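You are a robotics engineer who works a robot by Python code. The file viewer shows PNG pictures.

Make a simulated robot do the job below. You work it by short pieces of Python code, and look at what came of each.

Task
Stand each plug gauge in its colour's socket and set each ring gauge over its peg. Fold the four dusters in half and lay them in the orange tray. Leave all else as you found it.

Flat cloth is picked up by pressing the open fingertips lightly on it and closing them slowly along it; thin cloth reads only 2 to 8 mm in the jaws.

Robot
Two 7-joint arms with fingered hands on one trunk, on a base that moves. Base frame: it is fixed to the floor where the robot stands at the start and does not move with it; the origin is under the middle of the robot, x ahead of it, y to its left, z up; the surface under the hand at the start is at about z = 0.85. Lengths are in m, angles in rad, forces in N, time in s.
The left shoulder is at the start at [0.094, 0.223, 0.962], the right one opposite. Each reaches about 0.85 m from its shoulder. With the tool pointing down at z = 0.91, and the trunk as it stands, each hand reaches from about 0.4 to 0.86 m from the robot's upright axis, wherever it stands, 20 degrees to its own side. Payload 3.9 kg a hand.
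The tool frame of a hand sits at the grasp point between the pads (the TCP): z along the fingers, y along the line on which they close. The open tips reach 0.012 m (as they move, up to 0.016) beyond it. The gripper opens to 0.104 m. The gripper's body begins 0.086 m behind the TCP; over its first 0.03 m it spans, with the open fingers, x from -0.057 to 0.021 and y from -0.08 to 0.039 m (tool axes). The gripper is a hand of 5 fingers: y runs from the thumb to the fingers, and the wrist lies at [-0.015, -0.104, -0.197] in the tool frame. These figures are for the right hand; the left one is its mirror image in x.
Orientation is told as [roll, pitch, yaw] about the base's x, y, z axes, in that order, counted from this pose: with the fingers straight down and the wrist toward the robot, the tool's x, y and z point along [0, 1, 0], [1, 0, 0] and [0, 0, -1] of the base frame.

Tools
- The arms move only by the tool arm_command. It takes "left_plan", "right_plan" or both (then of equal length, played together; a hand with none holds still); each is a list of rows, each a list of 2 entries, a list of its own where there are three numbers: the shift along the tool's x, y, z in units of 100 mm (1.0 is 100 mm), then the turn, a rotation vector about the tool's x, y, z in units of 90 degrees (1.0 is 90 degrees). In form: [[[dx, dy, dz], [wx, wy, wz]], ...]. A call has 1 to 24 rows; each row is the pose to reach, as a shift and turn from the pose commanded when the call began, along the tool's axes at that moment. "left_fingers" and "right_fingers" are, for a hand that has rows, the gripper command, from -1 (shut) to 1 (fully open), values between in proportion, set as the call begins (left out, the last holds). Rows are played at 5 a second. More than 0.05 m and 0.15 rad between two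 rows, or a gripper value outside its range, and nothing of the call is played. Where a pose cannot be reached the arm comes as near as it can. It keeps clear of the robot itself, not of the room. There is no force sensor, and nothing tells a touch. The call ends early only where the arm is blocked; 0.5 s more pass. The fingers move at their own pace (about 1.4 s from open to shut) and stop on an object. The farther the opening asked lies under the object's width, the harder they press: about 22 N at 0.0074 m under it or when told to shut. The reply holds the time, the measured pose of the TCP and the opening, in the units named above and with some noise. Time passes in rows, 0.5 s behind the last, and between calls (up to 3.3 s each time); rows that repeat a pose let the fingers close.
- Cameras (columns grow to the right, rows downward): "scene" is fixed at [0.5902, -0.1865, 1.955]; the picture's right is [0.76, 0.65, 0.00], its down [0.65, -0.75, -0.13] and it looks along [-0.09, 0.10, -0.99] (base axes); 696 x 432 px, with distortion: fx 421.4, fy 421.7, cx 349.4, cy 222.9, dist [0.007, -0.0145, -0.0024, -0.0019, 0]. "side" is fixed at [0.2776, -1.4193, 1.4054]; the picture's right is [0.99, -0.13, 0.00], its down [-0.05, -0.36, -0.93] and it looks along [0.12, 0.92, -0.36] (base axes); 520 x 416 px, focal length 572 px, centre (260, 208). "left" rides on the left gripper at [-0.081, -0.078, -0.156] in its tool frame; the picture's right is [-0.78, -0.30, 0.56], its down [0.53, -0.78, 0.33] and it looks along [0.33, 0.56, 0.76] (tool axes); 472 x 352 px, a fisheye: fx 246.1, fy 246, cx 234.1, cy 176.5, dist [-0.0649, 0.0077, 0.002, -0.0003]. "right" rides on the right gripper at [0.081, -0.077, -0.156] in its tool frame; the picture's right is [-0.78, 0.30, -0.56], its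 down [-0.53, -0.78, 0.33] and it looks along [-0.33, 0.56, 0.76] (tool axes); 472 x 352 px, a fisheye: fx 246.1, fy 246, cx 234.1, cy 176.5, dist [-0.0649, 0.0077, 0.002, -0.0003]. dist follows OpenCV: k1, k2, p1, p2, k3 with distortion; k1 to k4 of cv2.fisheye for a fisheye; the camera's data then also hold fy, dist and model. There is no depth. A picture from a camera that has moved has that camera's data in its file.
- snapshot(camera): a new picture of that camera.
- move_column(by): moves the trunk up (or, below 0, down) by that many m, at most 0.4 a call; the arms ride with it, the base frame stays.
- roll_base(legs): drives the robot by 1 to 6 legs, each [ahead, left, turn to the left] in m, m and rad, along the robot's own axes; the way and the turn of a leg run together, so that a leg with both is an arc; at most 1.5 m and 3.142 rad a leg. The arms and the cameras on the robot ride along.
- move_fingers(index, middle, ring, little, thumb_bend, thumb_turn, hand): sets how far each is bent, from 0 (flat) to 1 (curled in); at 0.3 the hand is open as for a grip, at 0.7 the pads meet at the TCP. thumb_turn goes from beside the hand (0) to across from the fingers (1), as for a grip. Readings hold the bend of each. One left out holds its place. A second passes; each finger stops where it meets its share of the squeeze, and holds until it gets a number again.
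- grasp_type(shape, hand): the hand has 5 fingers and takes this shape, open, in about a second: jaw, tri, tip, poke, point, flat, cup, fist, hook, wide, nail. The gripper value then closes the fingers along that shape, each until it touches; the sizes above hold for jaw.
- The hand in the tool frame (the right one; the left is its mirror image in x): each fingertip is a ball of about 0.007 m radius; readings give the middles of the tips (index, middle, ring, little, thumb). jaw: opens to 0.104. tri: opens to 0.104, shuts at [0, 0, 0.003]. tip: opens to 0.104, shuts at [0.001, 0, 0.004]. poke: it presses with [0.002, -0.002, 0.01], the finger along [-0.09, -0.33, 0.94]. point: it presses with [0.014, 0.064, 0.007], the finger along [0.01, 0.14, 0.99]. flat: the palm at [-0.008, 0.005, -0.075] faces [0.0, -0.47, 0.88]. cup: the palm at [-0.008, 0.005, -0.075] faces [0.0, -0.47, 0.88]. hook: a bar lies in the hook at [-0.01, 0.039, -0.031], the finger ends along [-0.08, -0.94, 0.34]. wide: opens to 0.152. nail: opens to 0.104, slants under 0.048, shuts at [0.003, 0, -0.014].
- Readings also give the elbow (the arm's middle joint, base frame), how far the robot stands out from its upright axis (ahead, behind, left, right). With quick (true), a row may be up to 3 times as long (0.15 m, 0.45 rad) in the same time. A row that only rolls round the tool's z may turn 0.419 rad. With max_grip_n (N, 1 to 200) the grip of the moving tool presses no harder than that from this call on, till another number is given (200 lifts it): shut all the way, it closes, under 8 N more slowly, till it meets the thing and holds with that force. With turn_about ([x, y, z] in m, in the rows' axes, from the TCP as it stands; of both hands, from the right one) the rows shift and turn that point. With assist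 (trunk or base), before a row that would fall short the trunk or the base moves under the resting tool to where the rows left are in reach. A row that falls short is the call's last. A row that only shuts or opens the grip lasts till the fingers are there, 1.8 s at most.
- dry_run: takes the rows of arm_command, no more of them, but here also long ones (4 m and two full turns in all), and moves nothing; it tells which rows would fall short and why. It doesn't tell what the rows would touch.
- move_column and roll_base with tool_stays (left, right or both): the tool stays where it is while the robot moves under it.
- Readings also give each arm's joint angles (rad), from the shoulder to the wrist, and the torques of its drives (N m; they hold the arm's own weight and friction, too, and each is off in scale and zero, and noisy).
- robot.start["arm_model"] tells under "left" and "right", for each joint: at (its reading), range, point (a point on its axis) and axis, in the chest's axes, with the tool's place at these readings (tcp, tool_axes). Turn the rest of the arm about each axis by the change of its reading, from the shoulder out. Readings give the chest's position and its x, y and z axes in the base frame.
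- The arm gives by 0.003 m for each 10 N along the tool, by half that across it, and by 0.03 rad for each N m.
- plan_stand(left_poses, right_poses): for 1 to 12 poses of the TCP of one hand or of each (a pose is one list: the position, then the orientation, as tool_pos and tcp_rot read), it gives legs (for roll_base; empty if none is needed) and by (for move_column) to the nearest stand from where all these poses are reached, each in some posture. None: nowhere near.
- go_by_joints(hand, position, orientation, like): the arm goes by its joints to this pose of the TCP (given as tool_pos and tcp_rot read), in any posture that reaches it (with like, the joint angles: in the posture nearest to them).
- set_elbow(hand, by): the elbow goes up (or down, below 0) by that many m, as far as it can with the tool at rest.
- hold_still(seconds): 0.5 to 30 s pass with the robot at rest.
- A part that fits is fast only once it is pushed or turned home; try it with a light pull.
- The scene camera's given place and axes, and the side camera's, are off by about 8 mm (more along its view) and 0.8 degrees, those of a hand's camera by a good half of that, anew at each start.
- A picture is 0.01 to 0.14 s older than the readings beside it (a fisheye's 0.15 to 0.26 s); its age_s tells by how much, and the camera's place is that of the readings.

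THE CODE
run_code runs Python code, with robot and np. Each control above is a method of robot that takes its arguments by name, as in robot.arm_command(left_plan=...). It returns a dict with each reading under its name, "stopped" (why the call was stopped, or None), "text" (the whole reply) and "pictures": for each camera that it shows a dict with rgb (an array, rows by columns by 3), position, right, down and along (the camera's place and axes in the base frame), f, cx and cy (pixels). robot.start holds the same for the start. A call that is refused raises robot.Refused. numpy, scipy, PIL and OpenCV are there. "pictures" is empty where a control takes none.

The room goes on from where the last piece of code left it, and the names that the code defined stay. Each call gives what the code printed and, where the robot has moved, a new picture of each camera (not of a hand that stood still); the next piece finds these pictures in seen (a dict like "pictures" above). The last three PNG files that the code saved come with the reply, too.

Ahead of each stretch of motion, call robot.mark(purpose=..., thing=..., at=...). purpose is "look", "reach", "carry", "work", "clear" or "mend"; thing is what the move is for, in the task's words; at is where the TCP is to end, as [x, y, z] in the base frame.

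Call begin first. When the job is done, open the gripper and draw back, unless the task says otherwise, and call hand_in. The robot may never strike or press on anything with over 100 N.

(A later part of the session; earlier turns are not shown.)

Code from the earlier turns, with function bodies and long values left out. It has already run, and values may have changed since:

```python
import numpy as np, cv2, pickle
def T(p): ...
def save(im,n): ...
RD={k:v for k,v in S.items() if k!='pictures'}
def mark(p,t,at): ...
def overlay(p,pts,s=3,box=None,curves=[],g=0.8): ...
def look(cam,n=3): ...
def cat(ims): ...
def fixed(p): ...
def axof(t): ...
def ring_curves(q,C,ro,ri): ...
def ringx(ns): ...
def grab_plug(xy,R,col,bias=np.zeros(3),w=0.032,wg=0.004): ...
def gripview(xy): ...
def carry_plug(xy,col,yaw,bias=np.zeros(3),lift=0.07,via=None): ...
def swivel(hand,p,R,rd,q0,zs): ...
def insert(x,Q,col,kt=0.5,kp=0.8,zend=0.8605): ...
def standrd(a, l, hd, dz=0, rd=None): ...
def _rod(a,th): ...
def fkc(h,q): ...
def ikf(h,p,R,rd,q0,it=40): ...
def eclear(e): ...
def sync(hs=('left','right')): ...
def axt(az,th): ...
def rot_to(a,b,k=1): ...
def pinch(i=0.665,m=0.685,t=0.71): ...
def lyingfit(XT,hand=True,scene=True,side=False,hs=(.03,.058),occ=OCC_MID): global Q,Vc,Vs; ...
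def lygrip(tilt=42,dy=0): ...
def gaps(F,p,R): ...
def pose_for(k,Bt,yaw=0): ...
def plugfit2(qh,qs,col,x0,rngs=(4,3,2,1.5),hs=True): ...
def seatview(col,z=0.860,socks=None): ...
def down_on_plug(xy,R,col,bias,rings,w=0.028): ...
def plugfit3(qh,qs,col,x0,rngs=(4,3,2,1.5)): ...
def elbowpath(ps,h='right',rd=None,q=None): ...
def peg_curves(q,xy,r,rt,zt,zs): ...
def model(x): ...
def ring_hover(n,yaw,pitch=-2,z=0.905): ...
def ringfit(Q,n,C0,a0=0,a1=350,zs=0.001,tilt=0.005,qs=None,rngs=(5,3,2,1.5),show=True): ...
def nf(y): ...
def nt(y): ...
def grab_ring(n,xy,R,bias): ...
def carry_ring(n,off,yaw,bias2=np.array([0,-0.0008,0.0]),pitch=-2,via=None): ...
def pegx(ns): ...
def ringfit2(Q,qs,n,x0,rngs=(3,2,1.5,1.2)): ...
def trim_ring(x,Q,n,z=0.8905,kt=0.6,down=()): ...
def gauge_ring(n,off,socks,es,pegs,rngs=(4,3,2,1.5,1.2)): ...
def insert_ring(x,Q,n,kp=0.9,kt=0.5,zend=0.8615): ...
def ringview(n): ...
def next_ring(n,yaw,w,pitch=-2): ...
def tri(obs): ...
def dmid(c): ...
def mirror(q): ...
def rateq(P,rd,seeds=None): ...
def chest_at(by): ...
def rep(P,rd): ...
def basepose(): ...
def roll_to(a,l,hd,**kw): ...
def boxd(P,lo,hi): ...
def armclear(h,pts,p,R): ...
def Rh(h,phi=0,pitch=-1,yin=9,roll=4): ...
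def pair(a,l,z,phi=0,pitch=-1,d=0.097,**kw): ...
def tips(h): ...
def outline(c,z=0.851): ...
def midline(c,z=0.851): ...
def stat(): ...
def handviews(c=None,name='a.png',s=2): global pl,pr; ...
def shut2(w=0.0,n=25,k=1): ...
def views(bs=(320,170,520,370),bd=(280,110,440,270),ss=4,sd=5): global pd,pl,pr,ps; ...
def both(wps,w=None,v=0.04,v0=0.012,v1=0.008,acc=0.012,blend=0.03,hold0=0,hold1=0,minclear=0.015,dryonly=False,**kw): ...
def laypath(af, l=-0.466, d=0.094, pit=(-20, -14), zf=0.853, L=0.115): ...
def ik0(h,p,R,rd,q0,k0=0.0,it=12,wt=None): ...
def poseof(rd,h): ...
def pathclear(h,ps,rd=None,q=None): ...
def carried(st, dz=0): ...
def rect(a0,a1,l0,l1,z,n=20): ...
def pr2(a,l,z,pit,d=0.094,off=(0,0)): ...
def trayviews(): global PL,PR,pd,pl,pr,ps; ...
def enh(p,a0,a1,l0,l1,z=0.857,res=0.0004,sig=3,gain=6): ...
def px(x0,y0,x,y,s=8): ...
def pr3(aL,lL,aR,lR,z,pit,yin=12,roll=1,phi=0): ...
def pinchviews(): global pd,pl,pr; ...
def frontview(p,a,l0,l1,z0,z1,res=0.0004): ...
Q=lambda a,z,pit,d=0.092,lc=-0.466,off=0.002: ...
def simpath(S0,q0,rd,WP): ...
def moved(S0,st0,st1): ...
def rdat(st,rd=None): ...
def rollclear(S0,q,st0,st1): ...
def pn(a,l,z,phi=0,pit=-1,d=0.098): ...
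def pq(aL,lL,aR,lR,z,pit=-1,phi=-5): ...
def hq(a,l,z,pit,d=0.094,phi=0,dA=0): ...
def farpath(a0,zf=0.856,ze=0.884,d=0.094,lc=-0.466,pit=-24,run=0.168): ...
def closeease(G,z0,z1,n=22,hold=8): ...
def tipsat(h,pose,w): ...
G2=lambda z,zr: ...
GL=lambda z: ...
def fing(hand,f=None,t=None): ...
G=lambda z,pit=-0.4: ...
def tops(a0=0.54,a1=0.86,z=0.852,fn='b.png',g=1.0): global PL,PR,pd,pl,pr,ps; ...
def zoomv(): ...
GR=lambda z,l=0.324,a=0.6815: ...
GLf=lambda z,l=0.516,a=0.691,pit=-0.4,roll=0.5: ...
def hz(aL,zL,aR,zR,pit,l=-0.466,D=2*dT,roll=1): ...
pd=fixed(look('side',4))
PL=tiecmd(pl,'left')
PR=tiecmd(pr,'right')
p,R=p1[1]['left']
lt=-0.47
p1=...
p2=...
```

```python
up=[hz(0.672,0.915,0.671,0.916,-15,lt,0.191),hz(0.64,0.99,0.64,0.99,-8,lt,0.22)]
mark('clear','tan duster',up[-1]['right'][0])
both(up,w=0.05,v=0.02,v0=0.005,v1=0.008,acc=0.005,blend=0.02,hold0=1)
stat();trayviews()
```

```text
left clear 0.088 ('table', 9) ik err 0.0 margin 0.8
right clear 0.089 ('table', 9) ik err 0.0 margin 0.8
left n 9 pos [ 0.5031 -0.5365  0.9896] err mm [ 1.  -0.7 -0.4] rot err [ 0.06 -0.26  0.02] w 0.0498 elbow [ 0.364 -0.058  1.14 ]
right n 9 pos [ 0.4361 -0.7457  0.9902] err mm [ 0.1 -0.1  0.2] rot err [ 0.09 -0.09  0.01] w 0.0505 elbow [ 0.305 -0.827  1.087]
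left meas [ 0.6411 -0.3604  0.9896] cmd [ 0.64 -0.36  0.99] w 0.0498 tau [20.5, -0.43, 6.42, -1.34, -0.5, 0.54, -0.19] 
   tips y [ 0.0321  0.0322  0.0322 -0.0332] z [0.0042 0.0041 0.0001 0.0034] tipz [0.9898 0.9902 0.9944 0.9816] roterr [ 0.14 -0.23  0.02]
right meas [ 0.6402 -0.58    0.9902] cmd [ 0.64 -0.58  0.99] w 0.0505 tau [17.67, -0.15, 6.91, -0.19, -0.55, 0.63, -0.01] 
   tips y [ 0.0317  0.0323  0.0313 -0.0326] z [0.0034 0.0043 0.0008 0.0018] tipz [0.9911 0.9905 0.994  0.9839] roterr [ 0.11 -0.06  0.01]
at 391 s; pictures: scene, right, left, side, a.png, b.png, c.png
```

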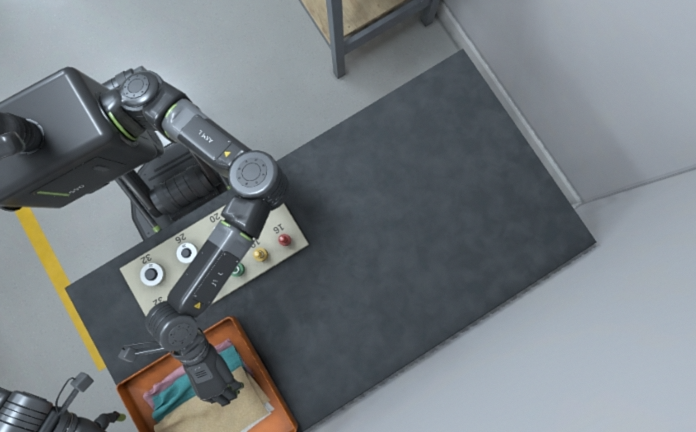

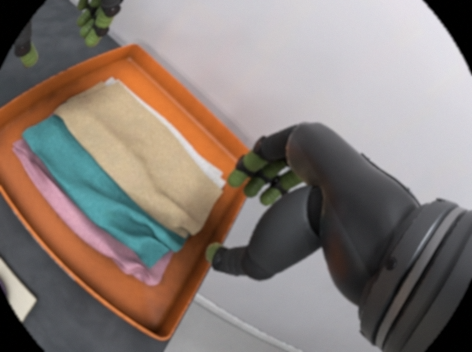

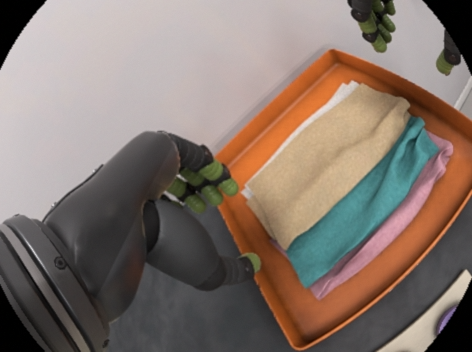

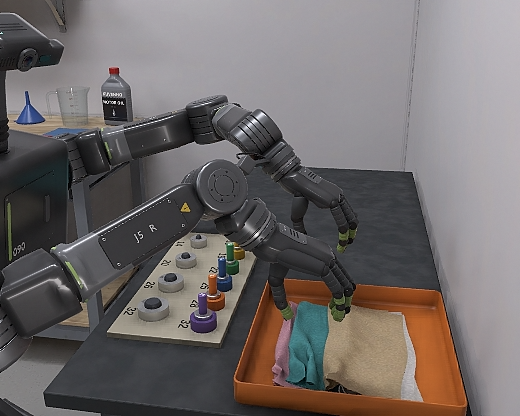

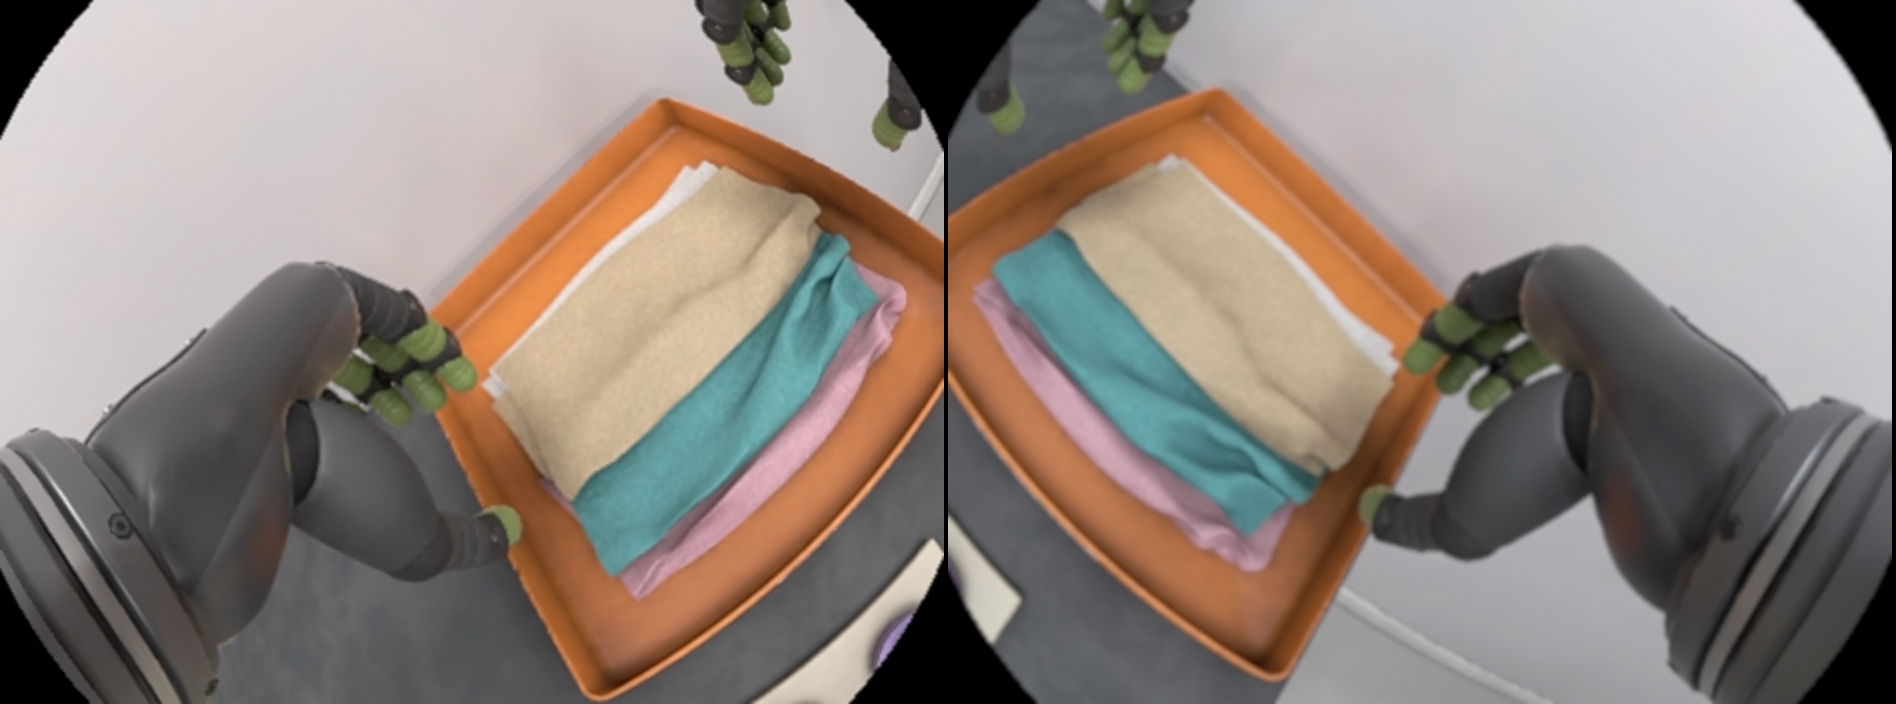

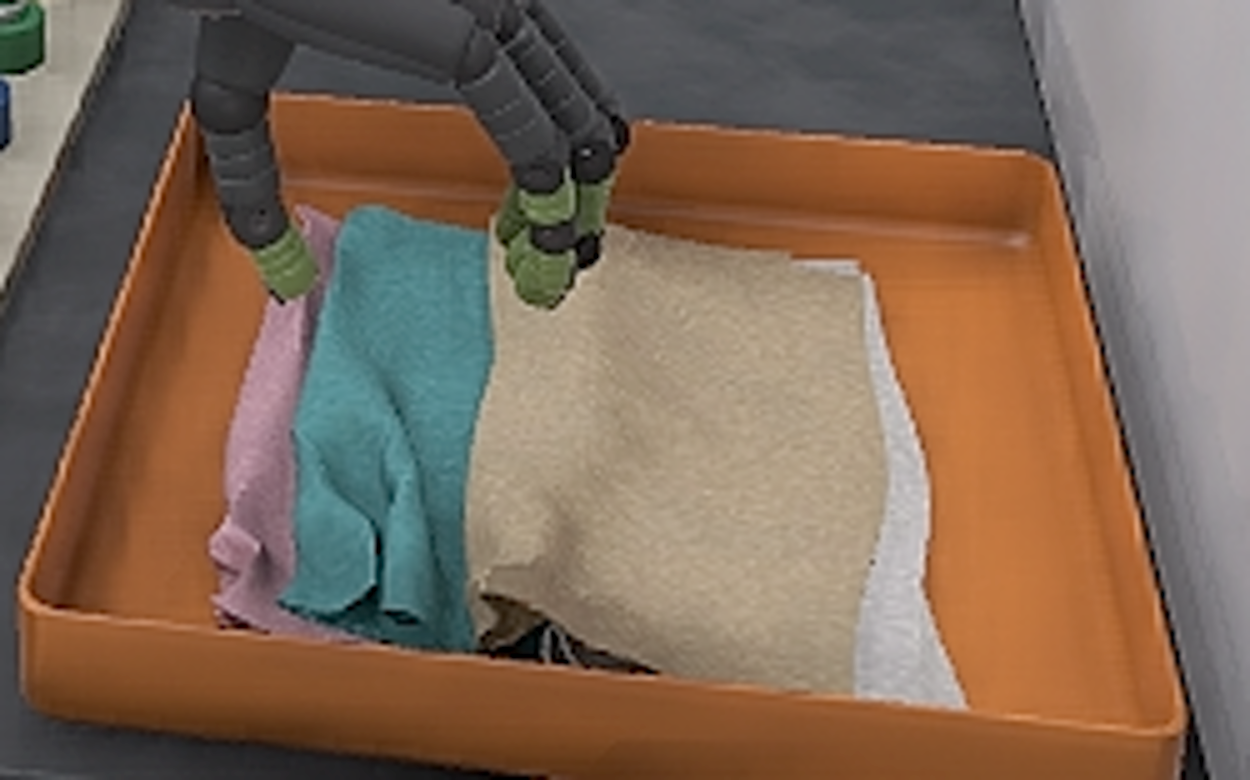

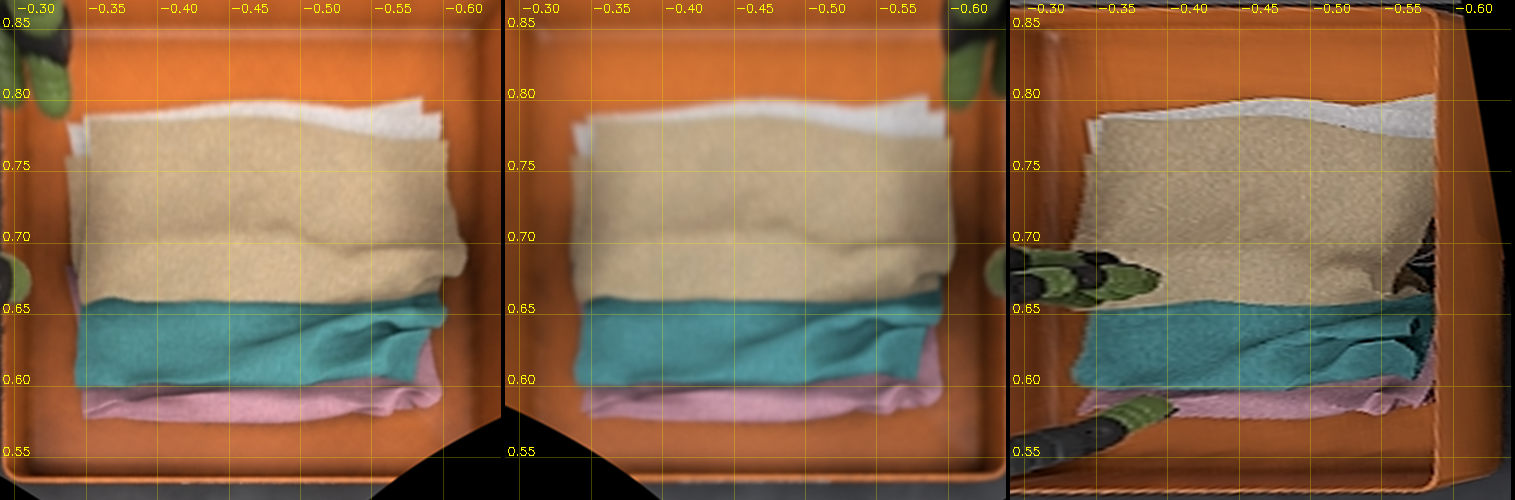

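```python
fin=[hz(0.57,1.10,0.57,1.10,-4,-0.45,0.30)]
mark('clear','dusters and gauges',fin[-1]['right'][0])
both(fin,w=0.104,v=0.03,v0=0.01,v1=0.008,acc=0.008)
pl=look('left',5);pr=look('right',5);pd=fixed(look('side',6));ps=fixed(look('scene',6))
save(cat([overlay(pl,[],2),overlay(pr,[],2)]),'a.png')
save(overlay(pd,[],4,(90,205,480,416)),'b.png')
save(overlay(ps,[],5,(100,170,320,432)),'c.png')
```

```text
left clear 0.164 ('plugs', 2) ik err 0.0 margin 0.58
right clear 0.197 ('table', 10) ik err 0.0 margin 0.51
left n 8 pos [ 0.4531 -0.4563  1.1006] err mm [-0.3  1.2  0.6] rot err [-0.18 -0.08  0.18] w 0.0966 elbow [ 0.318 -0.005  1.19 ]
right n 8 pos [ 0.3622 -0.743   1.1   ] err mm [-1.   0.6  0. ] rot err [ 0.17 -0.06 -0.07] w 0.1014 elbow [ 0.282 -0.84   1.143]
at 402 s; pictures: scene, right, left, side, a.png, b.png, c.png
```

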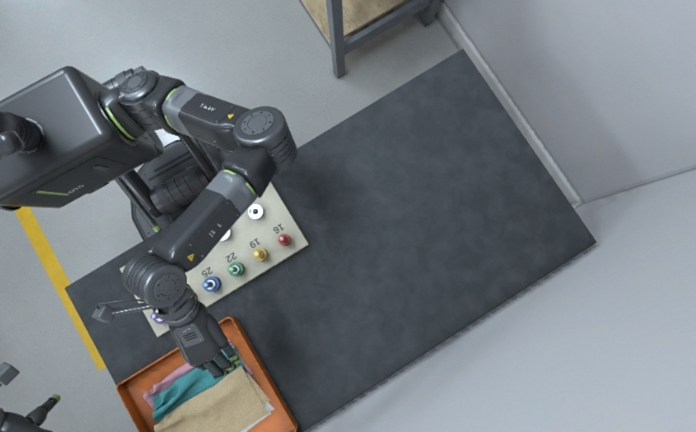

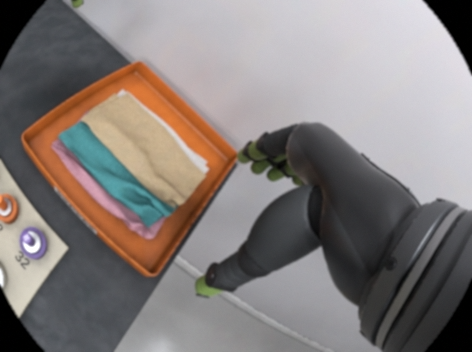

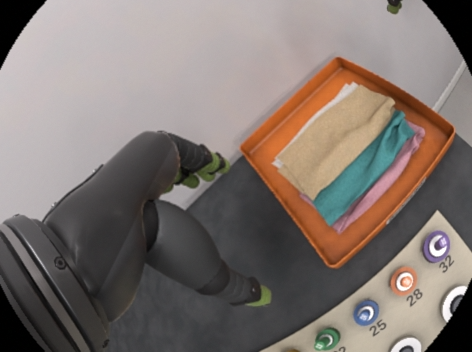

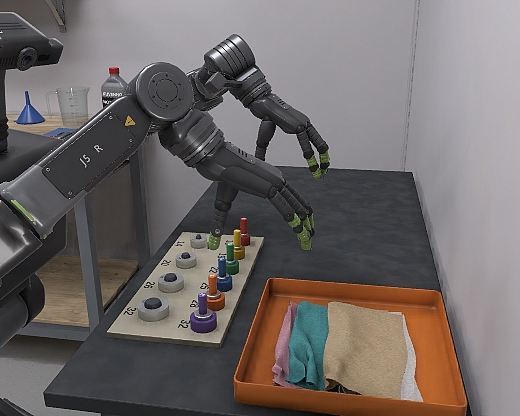

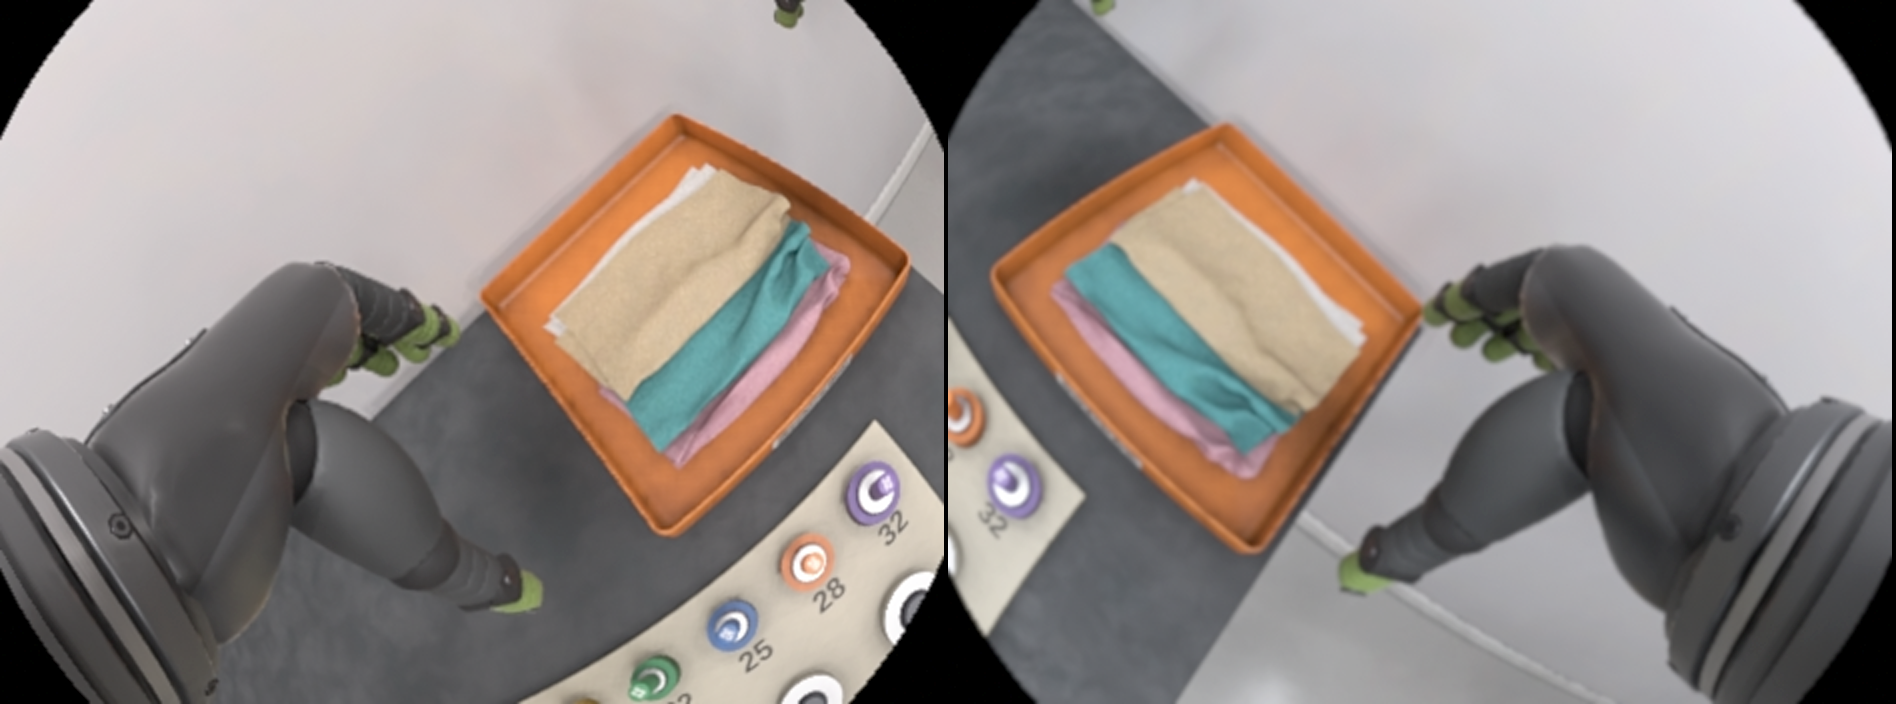

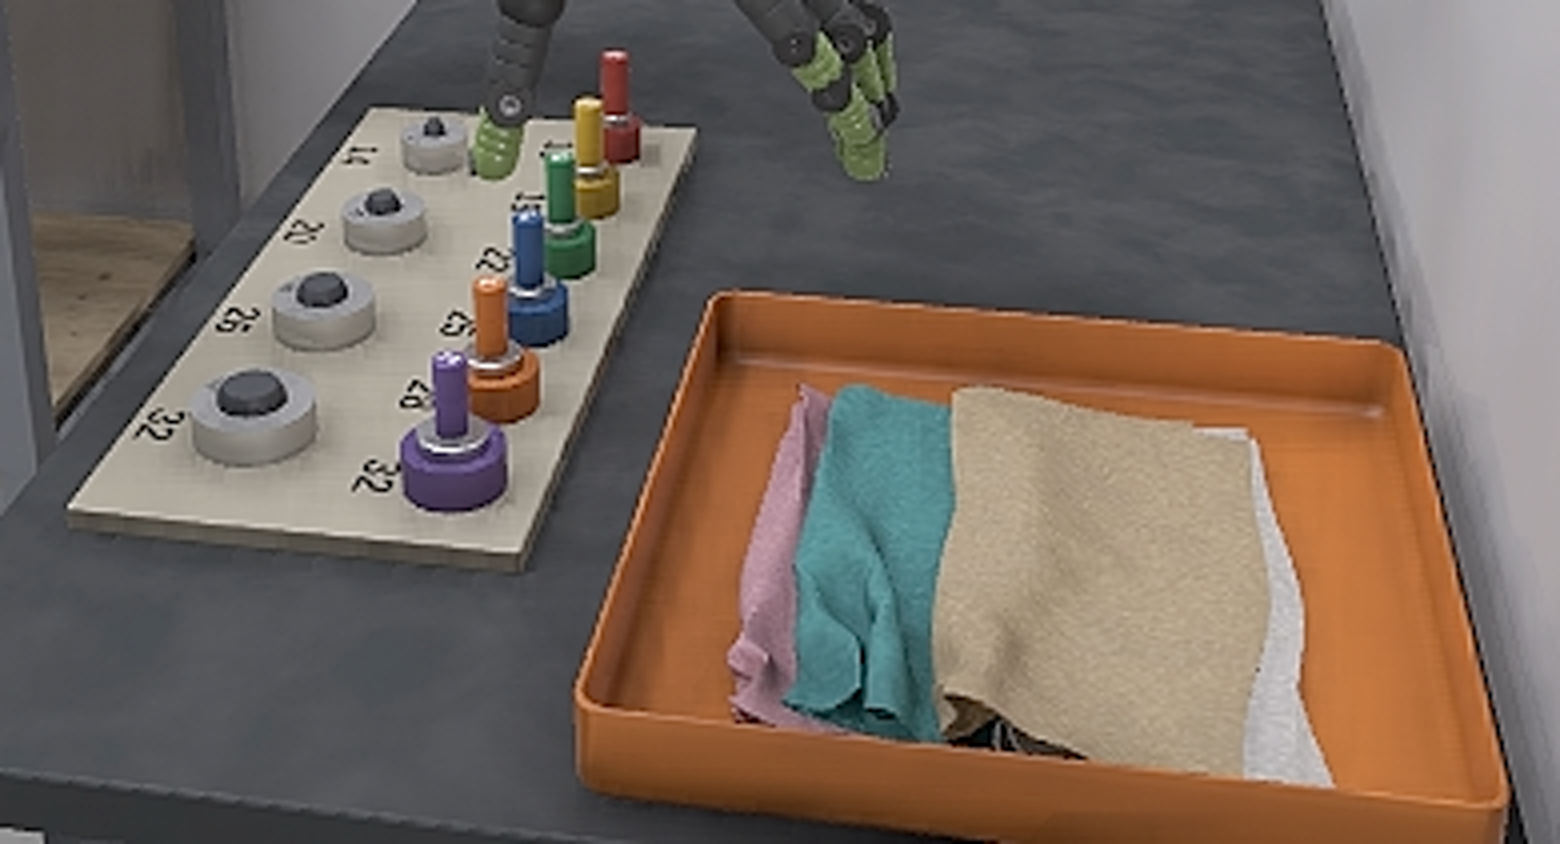

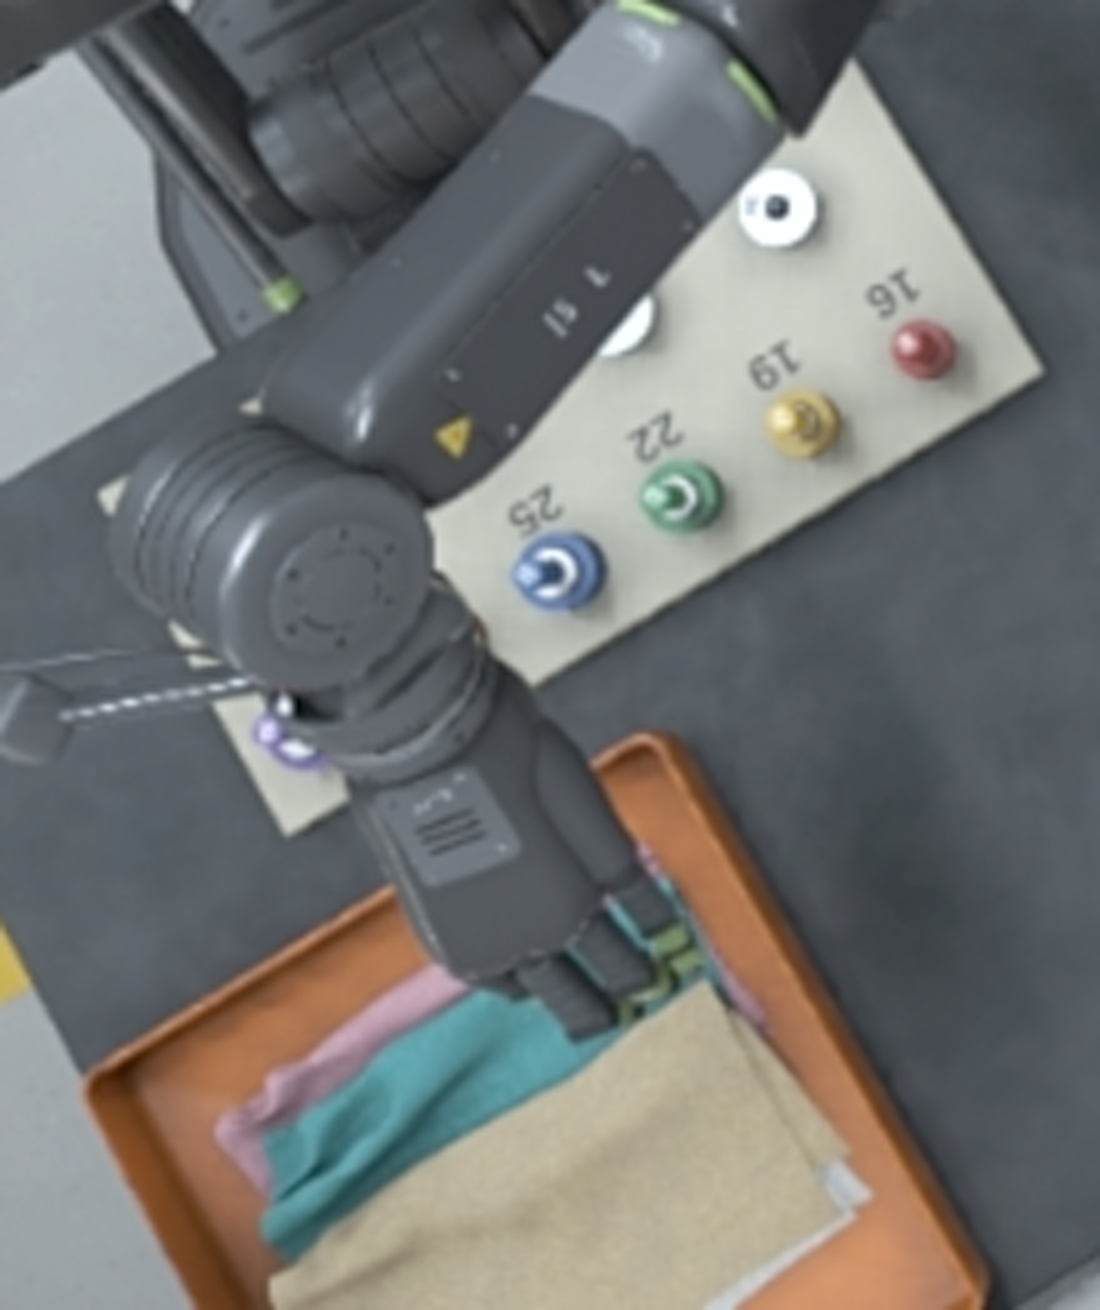

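```python
s0=robot.start['pictures']
up2=lambda im:cv2.resize(im,None,fx=1.5,fy=1.5,interpolation=cv2.INTER_CUBIC)
save(cat([up2(s0['side']['rgb']),up2(pd['rgb'])]),'a.png')
save(cat([s0['scene']['rgb'],ps['rgb']]),'b.png')
```

```text
at 402 s; pictures: a.png, b.png
```

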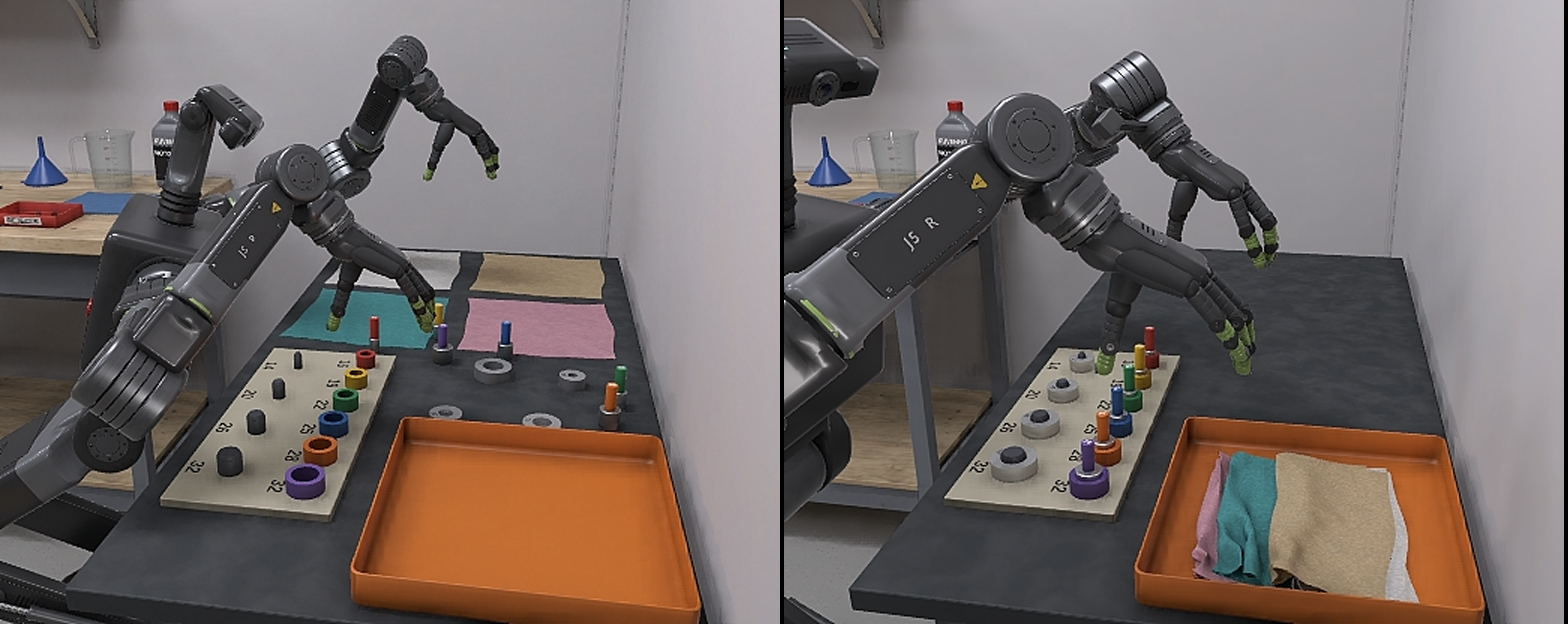

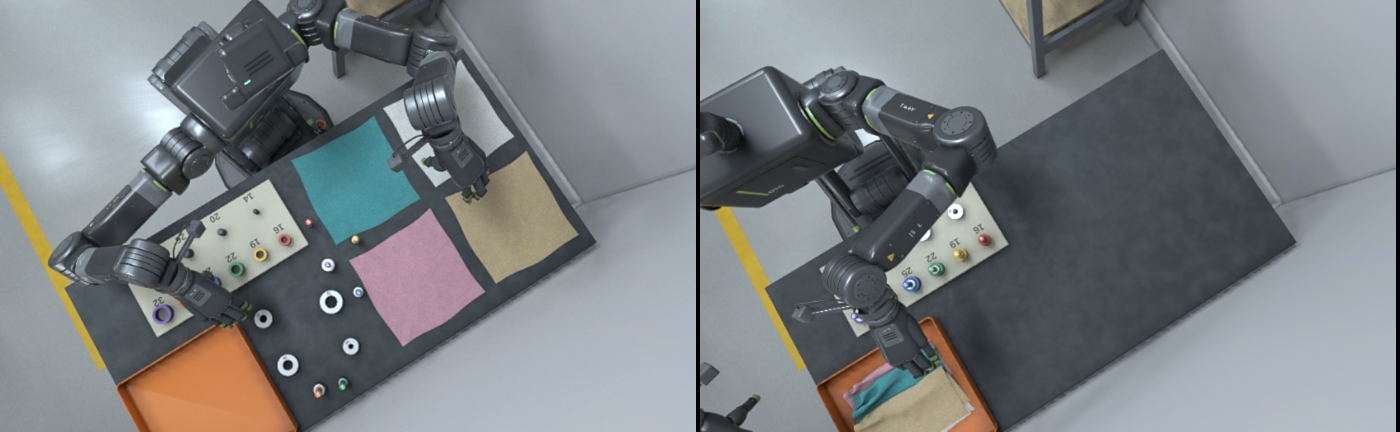

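Request:
hand_in()

```text
Handed in.
```

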